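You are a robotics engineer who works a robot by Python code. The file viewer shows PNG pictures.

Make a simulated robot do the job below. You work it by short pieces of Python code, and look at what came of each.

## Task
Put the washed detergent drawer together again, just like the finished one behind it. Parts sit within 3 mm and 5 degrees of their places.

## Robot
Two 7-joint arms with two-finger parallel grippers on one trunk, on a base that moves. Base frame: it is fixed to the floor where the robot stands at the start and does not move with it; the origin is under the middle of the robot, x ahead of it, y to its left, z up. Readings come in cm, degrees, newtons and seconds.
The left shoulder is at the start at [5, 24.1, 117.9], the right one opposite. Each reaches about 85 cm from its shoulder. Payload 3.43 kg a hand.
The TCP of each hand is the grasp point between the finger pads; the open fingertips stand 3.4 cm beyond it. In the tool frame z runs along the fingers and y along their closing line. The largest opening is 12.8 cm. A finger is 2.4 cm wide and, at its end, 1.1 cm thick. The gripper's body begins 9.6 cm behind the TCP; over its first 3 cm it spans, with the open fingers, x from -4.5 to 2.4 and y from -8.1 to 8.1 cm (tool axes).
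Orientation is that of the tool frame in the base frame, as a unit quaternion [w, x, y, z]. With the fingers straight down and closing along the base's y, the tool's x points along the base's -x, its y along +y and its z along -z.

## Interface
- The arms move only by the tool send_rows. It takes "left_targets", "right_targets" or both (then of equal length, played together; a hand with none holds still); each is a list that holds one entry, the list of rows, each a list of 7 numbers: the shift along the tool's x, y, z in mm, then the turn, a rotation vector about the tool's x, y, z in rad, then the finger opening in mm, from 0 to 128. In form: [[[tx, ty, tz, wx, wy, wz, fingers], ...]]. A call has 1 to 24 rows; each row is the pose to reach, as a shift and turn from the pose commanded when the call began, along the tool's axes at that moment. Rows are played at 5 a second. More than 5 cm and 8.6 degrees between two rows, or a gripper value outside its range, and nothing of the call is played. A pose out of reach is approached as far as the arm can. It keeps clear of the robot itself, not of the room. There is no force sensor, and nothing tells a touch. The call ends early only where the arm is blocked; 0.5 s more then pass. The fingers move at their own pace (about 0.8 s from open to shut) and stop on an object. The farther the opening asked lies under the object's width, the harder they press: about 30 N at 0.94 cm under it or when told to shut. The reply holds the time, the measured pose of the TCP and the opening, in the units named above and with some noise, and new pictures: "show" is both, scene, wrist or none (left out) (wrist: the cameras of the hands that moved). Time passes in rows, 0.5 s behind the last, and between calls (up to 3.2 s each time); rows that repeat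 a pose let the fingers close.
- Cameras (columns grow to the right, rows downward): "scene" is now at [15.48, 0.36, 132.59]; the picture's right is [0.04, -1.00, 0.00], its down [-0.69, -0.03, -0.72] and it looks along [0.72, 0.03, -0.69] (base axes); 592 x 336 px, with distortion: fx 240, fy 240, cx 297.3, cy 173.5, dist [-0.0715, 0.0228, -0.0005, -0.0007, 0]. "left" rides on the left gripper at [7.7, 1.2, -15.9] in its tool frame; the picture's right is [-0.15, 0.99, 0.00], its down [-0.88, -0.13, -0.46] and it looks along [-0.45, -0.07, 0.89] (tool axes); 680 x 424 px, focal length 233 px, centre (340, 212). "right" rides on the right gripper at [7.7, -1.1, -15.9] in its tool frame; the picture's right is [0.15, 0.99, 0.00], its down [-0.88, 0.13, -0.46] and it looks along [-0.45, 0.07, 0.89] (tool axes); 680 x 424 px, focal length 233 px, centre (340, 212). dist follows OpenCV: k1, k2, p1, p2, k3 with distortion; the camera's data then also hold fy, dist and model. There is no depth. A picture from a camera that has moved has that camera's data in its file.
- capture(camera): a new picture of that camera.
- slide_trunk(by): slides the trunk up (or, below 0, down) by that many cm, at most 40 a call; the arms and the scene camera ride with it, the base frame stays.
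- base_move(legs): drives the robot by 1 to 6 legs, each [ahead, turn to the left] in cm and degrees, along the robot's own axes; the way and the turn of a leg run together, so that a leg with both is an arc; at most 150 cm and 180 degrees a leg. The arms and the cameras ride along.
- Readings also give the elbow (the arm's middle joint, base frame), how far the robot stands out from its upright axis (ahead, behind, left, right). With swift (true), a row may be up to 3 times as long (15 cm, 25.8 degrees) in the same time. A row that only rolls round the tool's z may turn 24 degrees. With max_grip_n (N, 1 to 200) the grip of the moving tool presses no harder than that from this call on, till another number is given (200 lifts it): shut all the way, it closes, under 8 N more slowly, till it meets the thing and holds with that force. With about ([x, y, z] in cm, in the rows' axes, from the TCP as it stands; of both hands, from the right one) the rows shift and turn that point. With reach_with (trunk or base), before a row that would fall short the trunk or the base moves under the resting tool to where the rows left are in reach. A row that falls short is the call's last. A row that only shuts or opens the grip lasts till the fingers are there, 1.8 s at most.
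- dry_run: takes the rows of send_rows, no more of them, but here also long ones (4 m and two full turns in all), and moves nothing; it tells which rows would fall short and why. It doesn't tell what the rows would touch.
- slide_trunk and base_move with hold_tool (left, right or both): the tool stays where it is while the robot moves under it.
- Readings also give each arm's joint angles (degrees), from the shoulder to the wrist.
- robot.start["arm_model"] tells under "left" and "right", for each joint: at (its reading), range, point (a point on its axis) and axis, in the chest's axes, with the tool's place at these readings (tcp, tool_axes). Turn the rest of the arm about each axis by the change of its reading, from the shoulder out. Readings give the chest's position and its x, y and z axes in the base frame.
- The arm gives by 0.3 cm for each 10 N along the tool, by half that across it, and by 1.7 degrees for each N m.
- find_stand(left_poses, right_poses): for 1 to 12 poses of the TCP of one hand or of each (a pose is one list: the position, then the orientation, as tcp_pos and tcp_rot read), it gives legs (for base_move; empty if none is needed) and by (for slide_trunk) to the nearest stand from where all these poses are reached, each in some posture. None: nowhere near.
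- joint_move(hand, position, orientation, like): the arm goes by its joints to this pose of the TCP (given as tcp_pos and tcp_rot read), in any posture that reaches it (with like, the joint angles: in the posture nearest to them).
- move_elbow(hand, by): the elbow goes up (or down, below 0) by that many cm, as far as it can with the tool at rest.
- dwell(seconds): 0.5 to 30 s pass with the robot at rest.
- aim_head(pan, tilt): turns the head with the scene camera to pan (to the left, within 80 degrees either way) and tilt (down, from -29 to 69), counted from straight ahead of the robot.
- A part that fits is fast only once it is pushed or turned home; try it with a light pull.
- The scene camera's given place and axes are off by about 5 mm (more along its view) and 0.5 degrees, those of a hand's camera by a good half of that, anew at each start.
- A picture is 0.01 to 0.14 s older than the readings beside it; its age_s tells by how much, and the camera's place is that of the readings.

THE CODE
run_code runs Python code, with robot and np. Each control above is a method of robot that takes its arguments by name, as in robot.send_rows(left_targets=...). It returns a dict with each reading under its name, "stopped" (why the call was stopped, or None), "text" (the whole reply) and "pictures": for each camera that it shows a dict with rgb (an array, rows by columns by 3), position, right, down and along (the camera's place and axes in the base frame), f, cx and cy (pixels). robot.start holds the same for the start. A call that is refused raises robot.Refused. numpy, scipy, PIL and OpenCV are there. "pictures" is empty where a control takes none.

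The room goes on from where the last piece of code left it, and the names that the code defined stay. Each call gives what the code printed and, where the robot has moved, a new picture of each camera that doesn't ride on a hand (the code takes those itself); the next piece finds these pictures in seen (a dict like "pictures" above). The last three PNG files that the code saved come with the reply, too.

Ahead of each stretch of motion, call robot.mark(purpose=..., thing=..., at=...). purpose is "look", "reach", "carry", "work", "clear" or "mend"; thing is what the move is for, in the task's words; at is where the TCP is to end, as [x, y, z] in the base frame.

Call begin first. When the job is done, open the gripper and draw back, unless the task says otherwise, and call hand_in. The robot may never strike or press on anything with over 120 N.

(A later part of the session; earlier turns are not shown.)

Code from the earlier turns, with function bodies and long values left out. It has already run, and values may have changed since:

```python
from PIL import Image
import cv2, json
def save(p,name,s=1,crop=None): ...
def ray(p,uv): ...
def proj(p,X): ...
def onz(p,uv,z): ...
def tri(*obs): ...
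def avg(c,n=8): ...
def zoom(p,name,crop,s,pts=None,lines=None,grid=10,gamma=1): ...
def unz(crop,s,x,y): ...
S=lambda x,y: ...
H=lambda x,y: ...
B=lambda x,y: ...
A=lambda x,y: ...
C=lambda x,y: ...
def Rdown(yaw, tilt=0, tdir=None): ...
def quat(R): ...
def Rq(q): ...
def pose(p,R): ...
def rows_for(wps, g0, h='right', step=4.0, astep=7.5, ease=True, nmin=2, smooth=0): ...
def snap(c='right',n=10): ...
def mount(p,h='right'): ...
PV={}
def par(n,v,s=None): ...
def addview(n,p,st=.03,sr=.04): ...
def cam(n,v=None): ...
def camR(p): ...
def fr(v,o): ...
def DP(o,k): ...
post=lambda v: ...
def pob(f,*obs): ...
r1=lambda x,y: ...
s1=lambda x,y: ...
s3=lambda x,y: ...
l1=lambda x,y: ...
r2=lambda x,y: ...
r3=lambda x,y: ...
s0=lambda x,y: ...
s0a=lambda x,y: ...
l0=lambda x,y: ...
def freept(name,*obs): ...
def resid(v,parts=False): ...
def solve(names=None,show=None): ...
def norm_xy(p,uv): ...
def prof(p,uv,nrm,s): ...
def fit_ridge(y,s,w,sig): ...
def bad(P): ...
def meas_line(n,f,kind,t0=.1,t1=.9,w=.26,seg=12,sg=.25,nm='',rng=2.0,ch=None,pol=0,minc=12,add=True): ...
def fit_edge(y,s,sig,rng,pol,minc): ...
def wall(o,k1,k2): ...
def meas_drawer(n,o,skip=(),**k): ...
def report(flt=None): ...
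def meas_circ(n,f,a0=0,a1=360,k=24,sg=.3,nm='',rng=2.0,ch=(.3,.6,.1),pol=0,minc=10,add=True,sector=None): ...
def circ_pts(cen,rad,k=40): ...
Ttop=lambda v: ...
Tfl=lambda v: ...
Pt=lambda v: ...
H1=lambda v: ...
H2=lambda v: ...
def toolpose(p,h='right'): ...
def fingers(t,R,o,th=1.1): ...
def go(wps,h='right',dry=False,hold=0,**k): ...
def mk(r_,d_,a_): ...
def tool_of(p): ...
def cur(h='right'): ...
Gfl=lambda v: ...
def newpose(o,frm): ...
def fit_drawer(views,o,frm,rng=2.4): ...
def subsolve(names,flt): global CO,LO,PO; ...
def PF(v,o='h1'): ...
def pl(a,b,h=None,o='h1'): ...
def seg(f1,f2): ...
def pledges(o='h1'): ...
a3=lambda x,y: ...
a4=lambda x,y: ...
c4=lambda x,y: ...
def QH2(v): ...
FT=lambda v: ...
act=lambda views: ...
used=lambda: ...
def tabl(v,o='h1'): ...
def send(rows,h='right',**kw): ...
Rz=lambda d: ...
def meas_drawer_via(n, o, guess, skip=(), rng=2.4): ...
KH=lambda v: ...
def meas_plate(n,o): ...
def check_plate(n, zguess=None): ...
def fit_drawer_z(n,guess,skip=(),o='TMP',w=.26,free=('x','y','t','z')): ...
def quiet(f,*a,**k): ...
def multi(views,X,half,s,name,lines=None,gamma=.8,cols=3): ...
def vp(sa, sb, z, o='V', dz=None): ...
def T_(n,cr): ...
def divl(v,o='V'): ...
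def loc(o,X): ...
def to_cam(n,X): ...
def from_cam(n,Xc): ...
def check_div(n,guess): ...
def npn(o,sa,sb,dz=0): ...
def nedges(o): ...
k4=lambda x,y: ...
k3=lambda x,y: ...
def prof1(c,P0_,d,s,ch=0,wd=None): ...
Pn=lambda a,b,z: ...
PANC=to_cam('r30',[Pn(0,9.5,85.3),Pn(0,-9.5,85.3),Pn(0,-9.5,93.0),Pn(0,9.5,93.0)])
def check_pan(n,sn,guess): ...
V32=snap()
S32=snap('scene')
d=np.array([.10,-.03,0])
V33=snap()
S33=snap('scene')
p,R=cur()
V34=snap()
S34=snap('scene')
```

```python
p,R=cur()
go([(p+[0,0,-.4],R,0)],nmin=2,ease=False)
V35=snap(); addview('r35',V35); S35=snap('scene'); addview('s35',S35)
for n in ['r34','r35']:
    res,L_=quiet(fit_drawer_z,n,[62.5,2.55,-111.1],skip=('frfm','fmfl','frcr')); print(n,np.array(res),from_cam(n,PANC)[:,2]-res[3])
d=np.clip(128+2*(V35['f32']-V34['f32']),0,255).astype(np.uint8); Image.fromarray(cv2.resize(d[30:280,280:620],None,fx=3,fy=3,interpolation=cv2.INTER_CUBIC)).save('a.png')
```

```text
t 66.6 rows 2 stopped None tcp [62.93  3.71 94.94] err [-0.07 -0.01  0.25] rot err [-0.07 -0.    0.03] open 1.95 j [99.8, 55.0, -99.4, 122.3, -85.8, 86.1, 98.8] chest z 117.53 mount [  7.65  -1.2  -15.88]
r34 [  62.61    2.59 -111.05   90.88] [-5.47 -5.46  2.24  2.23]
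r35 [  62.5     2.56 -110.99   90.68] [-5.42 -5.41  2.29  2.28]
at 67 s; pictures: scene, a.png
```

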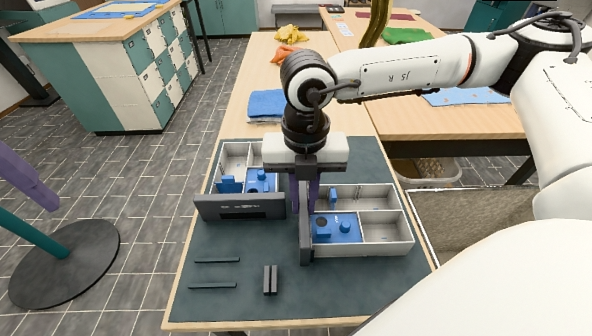

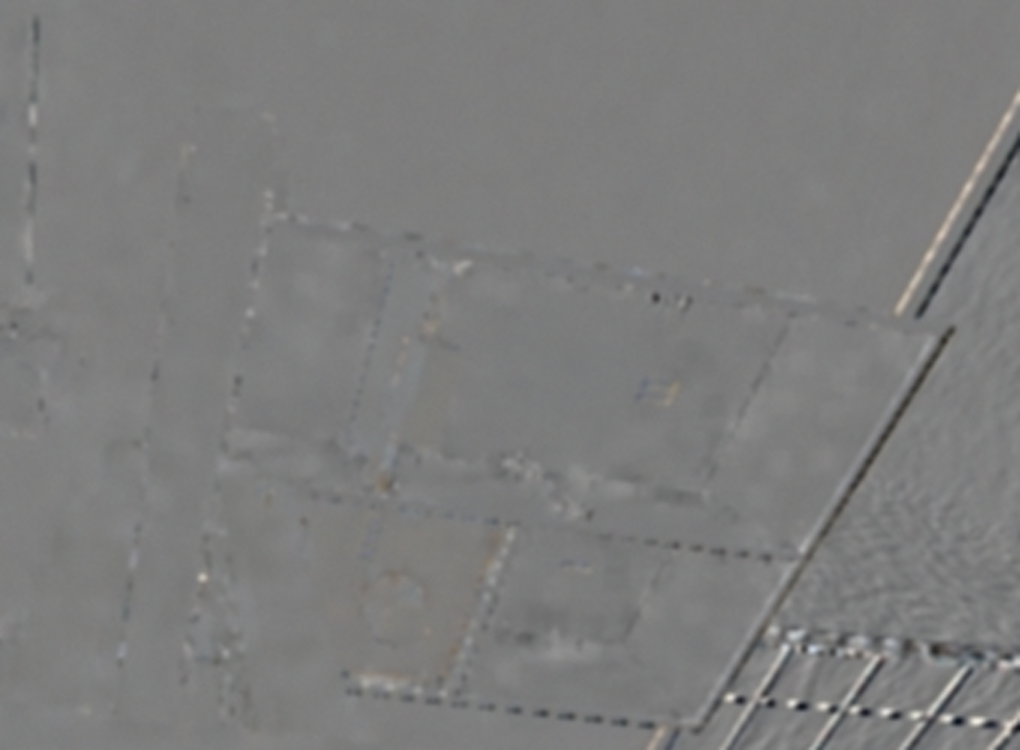

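```python
p,R=cur()
go([(p+[0,0,.95+.4],R,0)],nmin=3,ease=False)
V36=snap(); addview('r36',V36); S36=snap('scene'); addview('s36',S36)
res,L_=quiet(fit_drawer_z,'r36',[62.5,2.55,-111.1],skip=('frfm','fmfl','frcr')); print(np.array(res),from_cam('r36',PANC)[:,2]-res[3])
a=np.concatenate([V35['rgb'][60:280,320:470],V36['rgb'][60:280,320:470]],1); Image.fromarray(cv2.resize(a,None,fx=5,fy=5,interpolation=cv2.INTER_CUBIC)).save('a.png')
a=np.concatenate([S35['rgb'][170:275,290:370],S36['rgb'][170:275,290:370]],1); Image.fromarray(cv2.resize(a,None,fx=9,fy=9,interpolation=cv2.INTER_CUBIC)).save('b.png')
```

```text
t 67.6 rows 3 stopped None tcp [62.85  3.84 95.38] err [-0.09  0.13 -0.92] rot err [ 0.39 -0.13  0.07] open 1.95 j [100.1, 55.5, -98.9, 122.8, -85.4, 86.3, 98.8] chest z 117.62 mount [  7.65  -1.2  -15.88]
[  62.43    2.71 -110.95   90.78] [-5.08 -5.07  2.63  2.62]
at 68 s; pictures: scene, a.png, b.png
```

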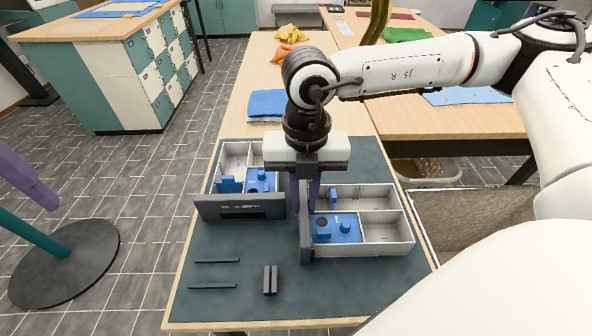

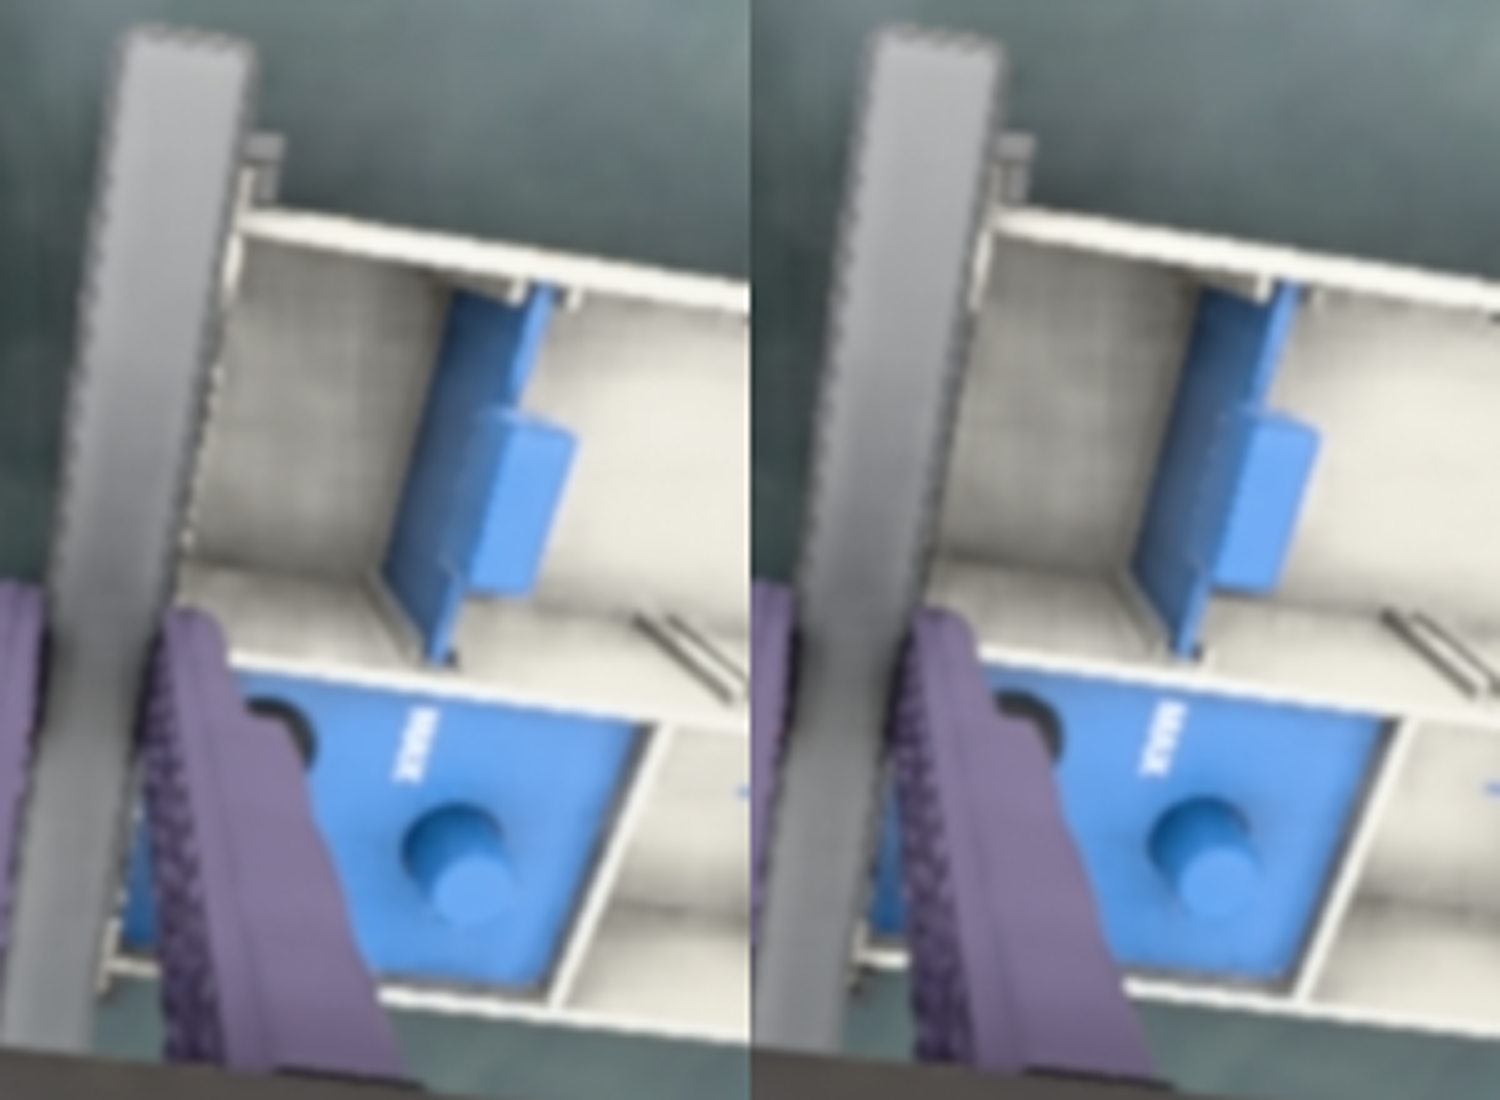

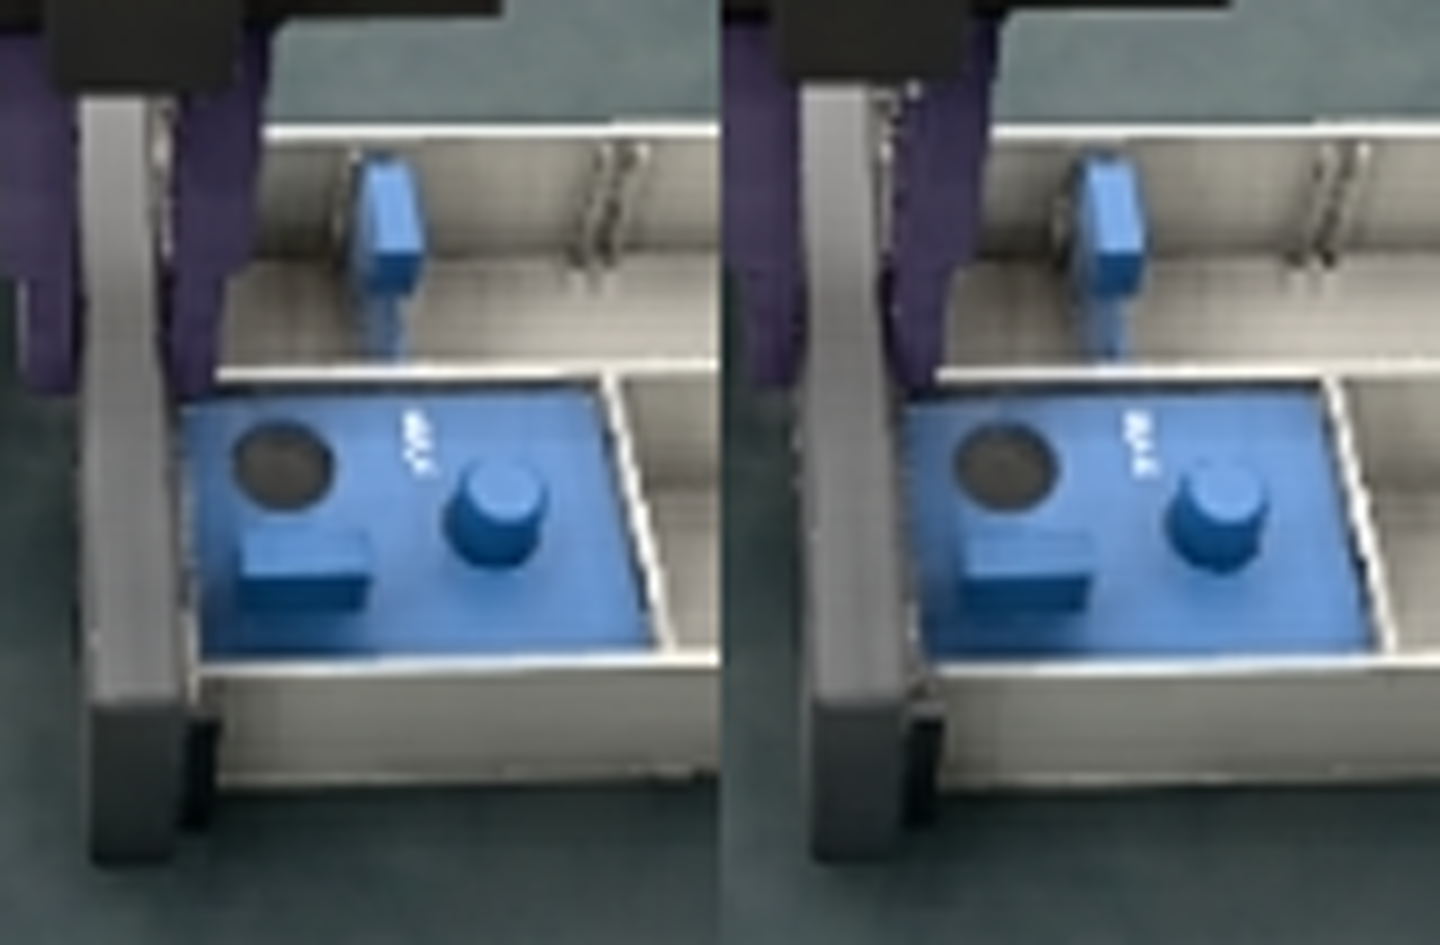

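```python
p,R=cur()
go([(p+[0,0,-.75],R,0)],nmin=3,ease=False)
V37=snap(); addview('r37',V37)
res,L_=quiet(fit_drawer_z,'r37',[62.5,2.6,-111.0],skip=('frfm','fmfl','frcr')); hgt=from_cam('r37',PANC)[2:,2].mean()-res[3]; print(np.array(res),hgt)
if hgt<2.42:
    p,R=cur()
    robot.mark(purpose='clear',thing='front panel',at=[p[0],p[1],108])
    rows=rows_for([(p+[0,0,.3],R,0)],0,nmin=1,ease=False); rows+=[rows[-1][:6]+[36]]
    send(rows)
    p,R=cur()
    go([(p+[0,0,4],R,36),(p+[0,0,13],R,90)],step=3)
    V38=snap(); addview('r38',V38); S38=snap('scene'); addview('s38',S38)
    zoom(cam('r38'),'a.png',(130,0,520,260),3.6,grid=20,gamma=.8)
    zoom(cam('s38'),'b.png',(180,110,430,310),6)
```

```text
t 68.4 rows 3 stopped None tcp [62.99  3.71 95.04] err [ 0.14 -0.12  0.42] rot err [-0.27  0.04 -0.09] open 1.95 j [99.7, 55.3, -99.1, 122.6, -85.9, 86.0, 98.9] chest z 117.65 mount [  7.65  -1.2  -15.88]
[  62.6     2.58 -111.08   90.83] 2.2363972872595212
t 69.3 rows 2 stopped None tcp [62.91  3.77 94.99] open 3.62 j [99.6, 55.2, -99.1, 122.7, -85.9, 86.1, 99.0] chest z 117.63
t 70.9 rows 6 stopped None tcp [ 62.92   3.65 107.96] err [ 0.01 -0.12 -0.04] rot err [-0.12 -0.12  0.07] open 8.99 j [114.8, 52.7, -91.0, 115.7, -68.3, 100.2, 96.9] chest z 117.23 mount [  7.65  -1.2  -15.88]
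at 71 s; pictures: scene, a.png, b.png
```

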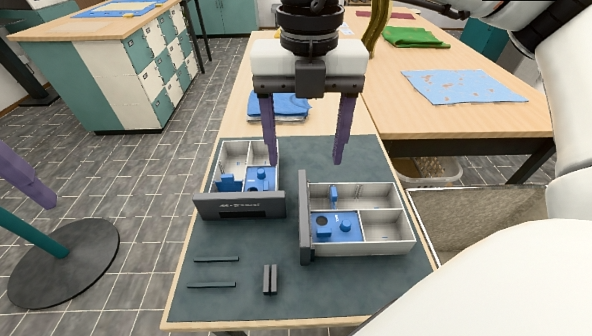

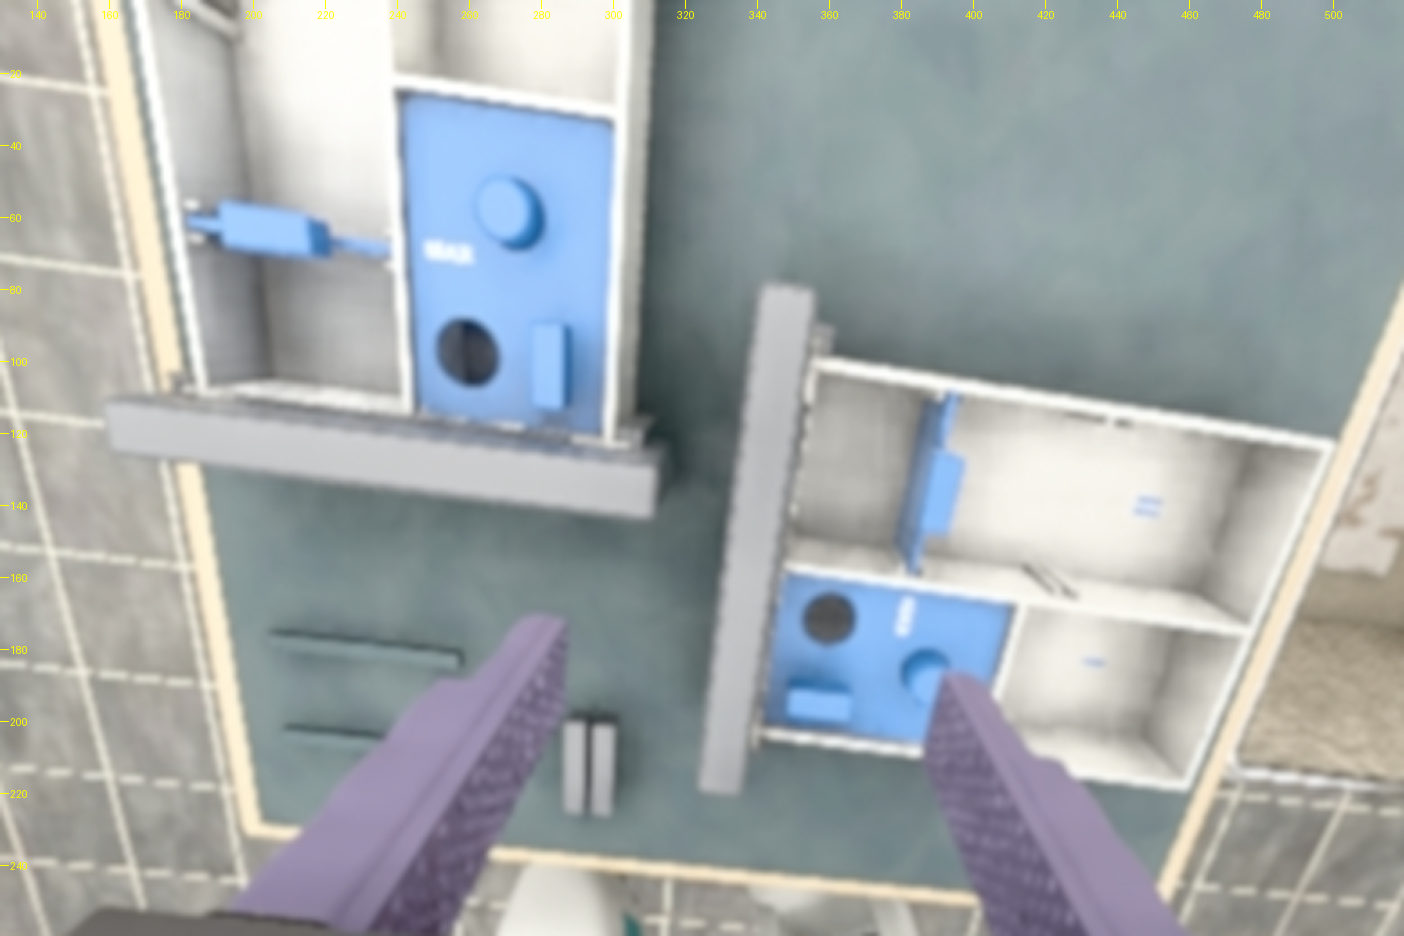

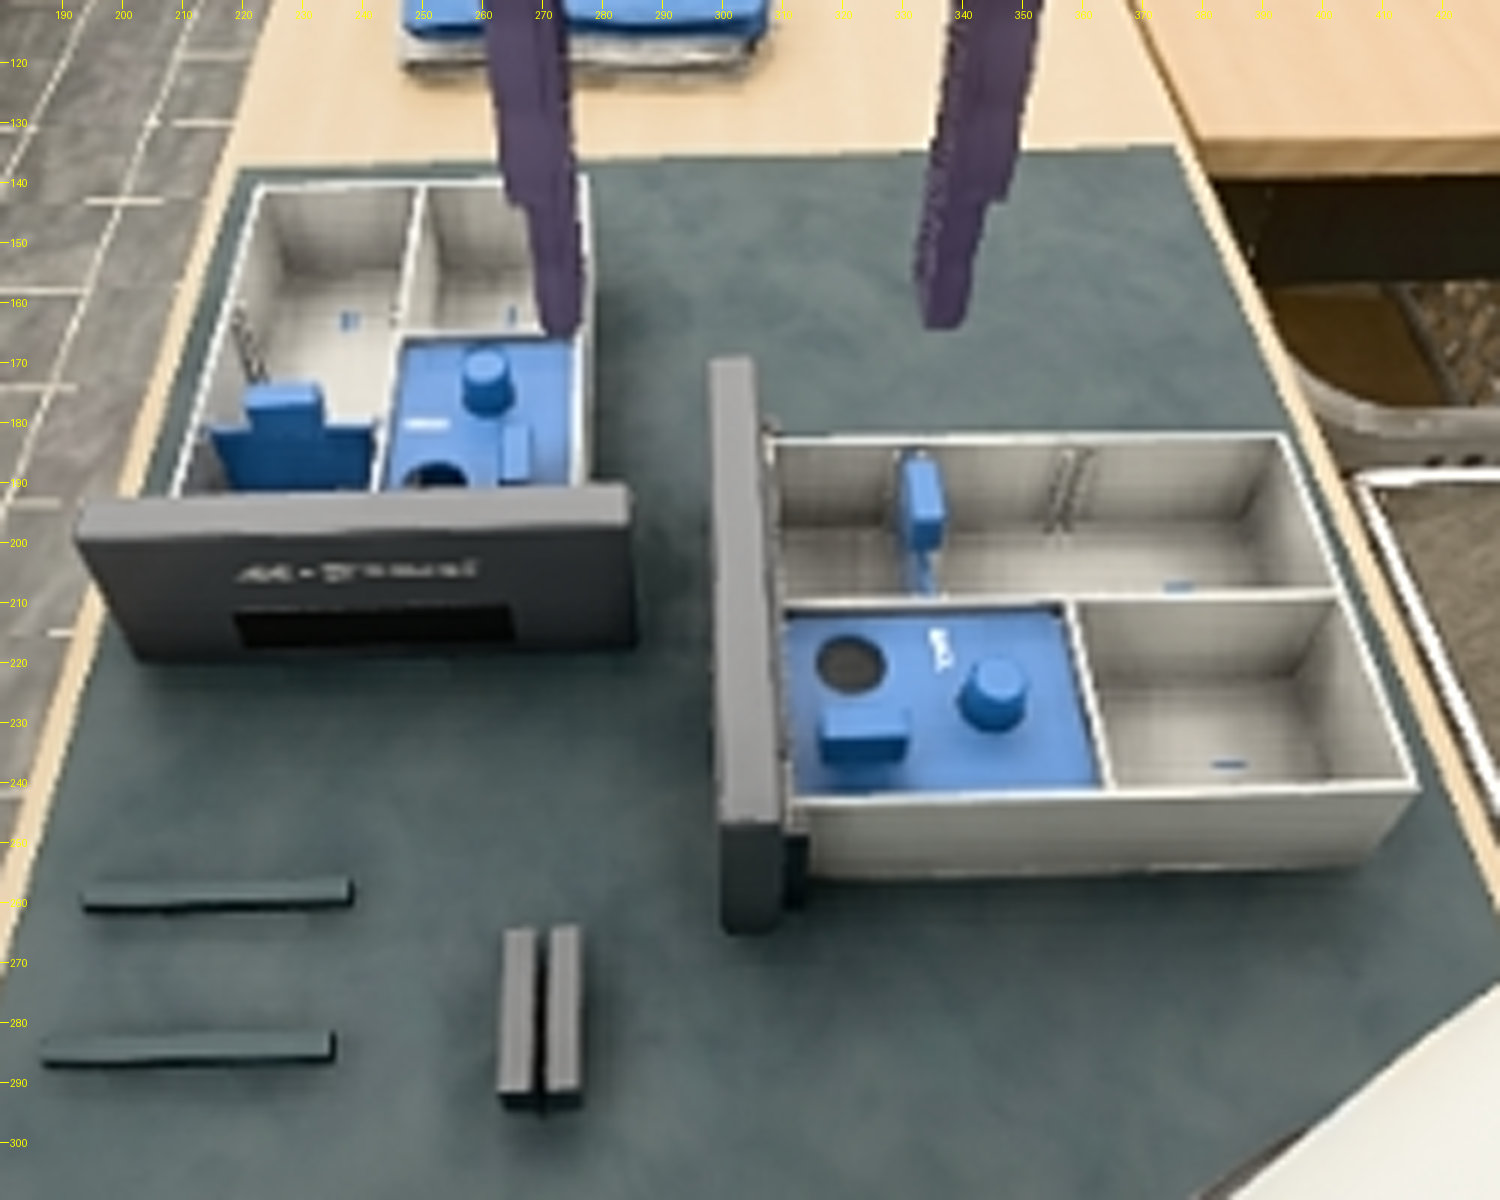

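```python
def model(o):
    Fo=fr(PV,o); T=lambda X:Fo(*loc('F',X),X[2])
    L_=[[T(x) for x in l] for l in divl(PV,'U')[:1]+tabl(PV,'Q')[:1]+[f(PV) for f in nedges('M').values()]+[circ_pts(*QH2(PV))]]
    L_.append(circ_pts(Fo(PV['pa'],PV['pb'],PV['Ftubez']),.8)); return L_
for n,name,cr,s in [('r38','a.png',(150,20,430,230),5),('s38','b.png',(190,155,380,270),7),('r29','c.png',(0,110,190,270),7)]:
    res,_=quiet(fit_drawer_z,n,[62.4,2.65,-111.0] if n!='r29' else [62.23,2.67,-110.7],skip=('frfm','fmfl'),free=())
    for k,x in zip('xyt',res): par('Z'+k,x)
    print(n,np.array(res)); zoom(cam(n),name,cr,s,lines=model('Z')+model('F'),gamma=.9)
```

```text
r38 [  62.42    2.68 -110.86   90.71]
s38 [  62.31    2.7  -110.86   90.71]
r29 [  62.62    2.79 -110.85   90.71]
at 71 s; pictures: a.png, b.png, c.png
```

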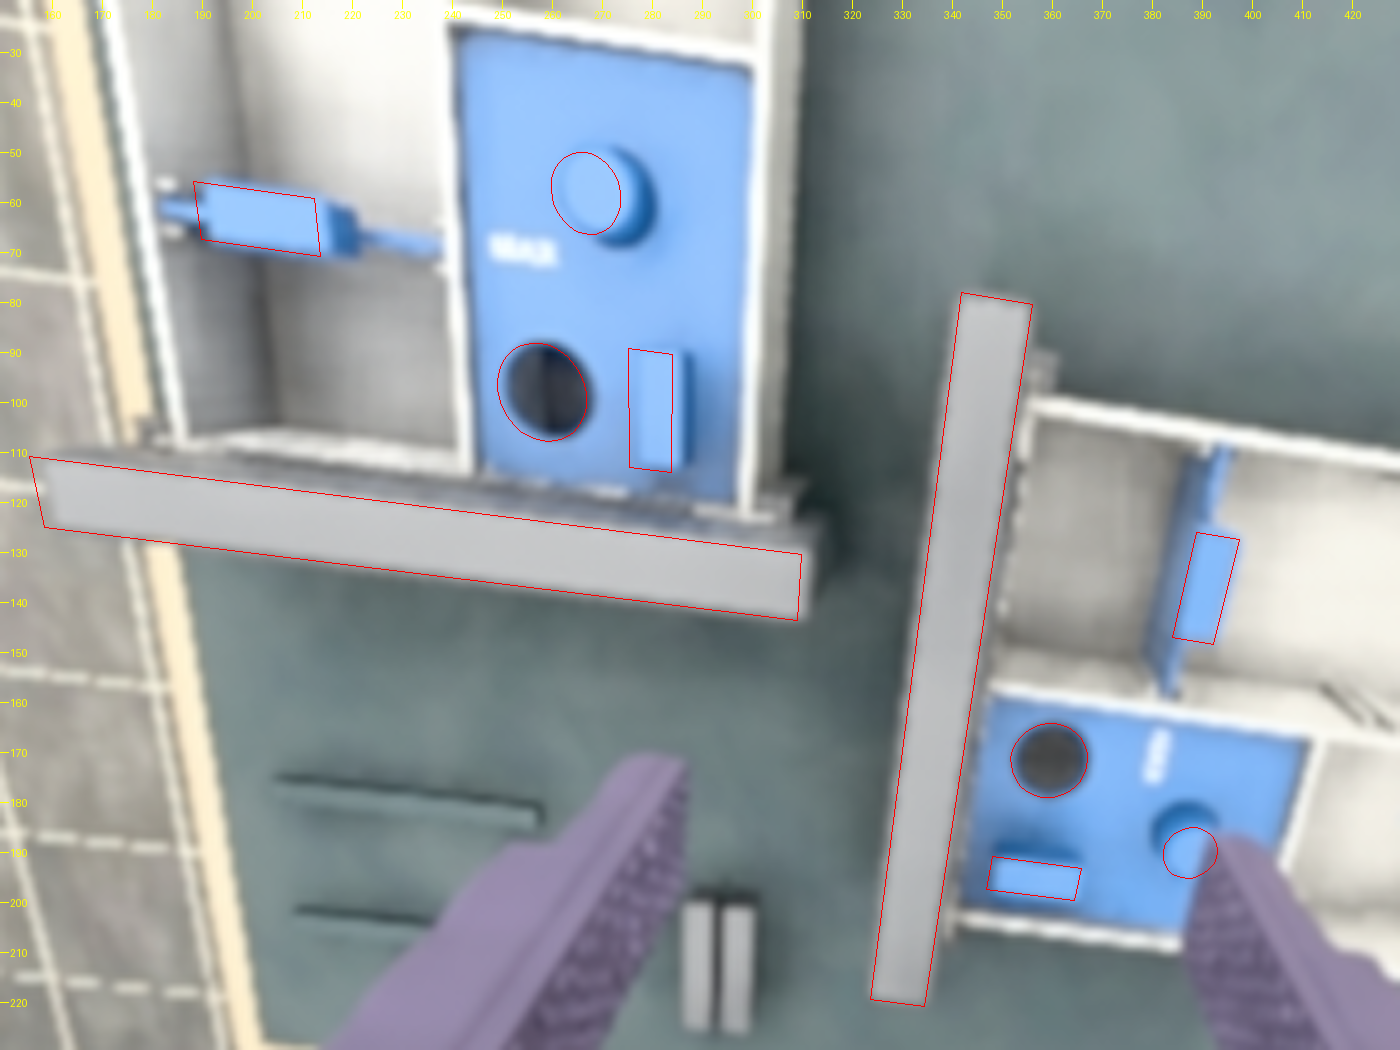

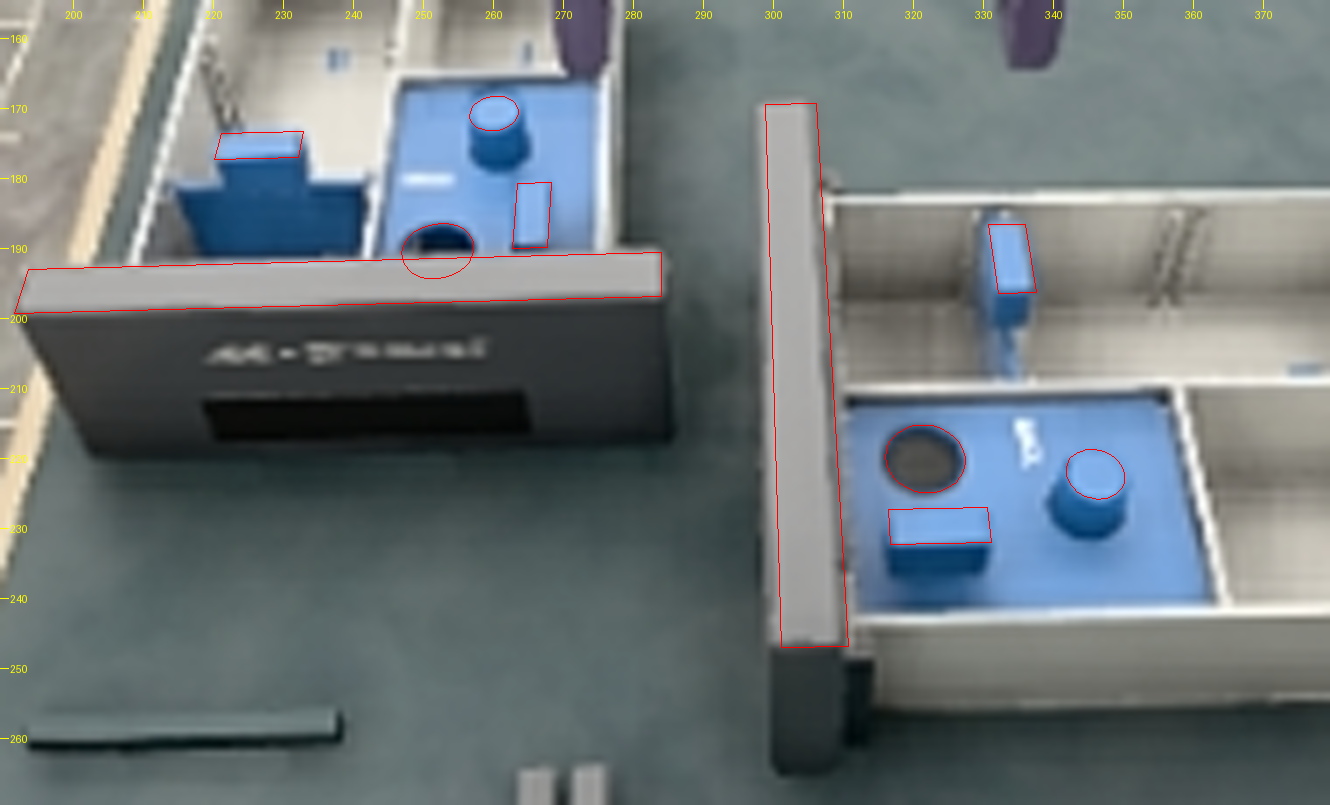

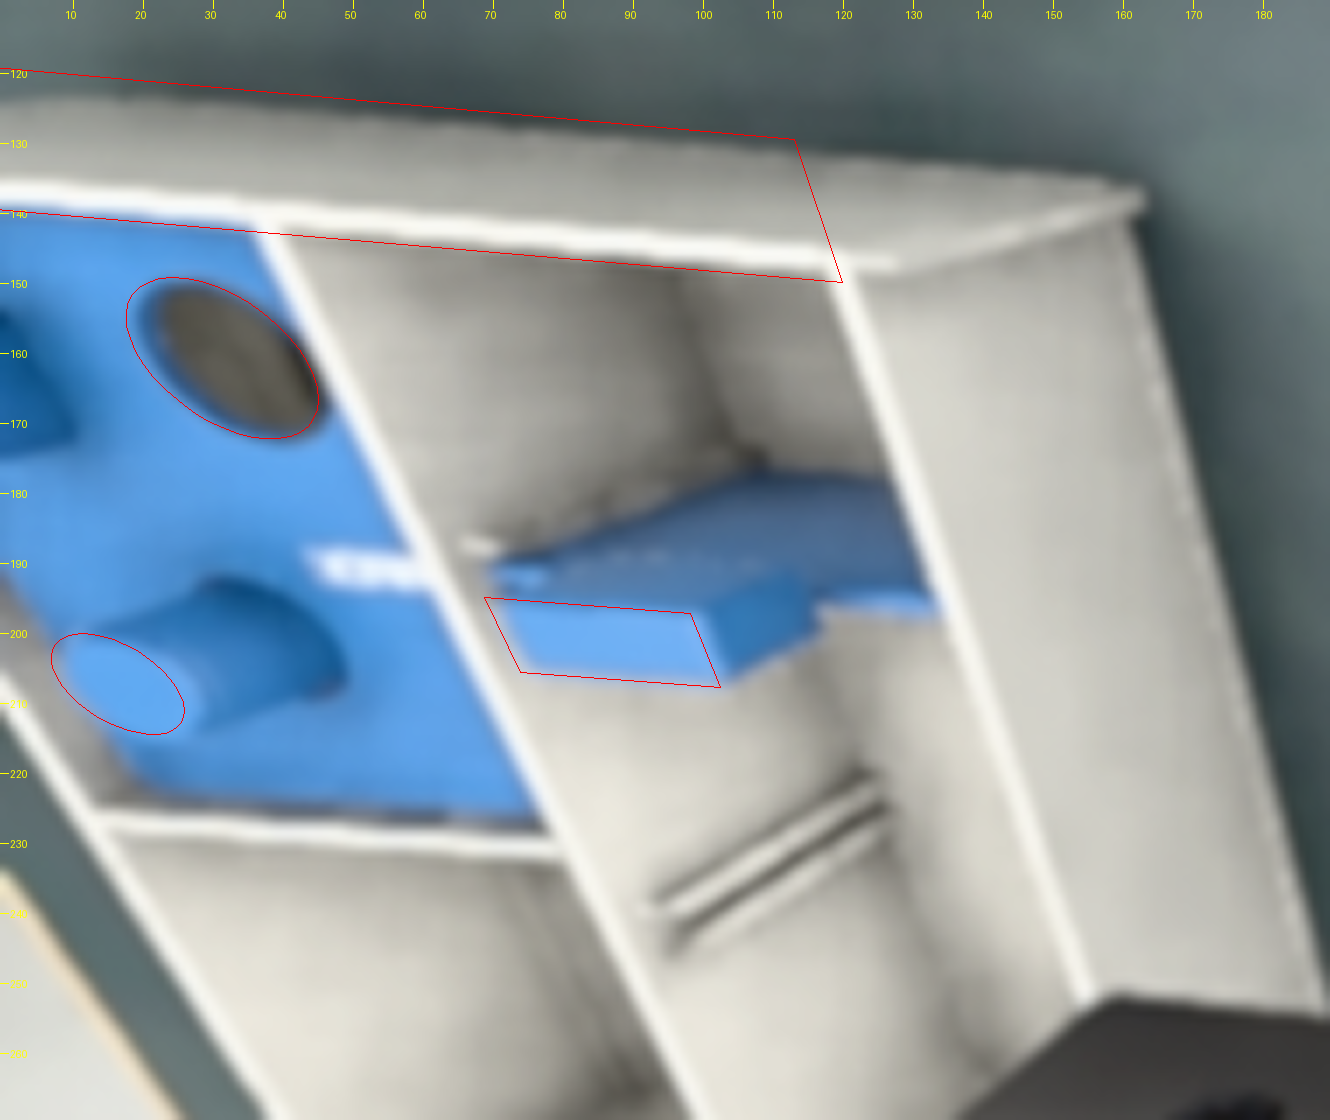

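Request:
hand_in()

```text
Handed in.
```

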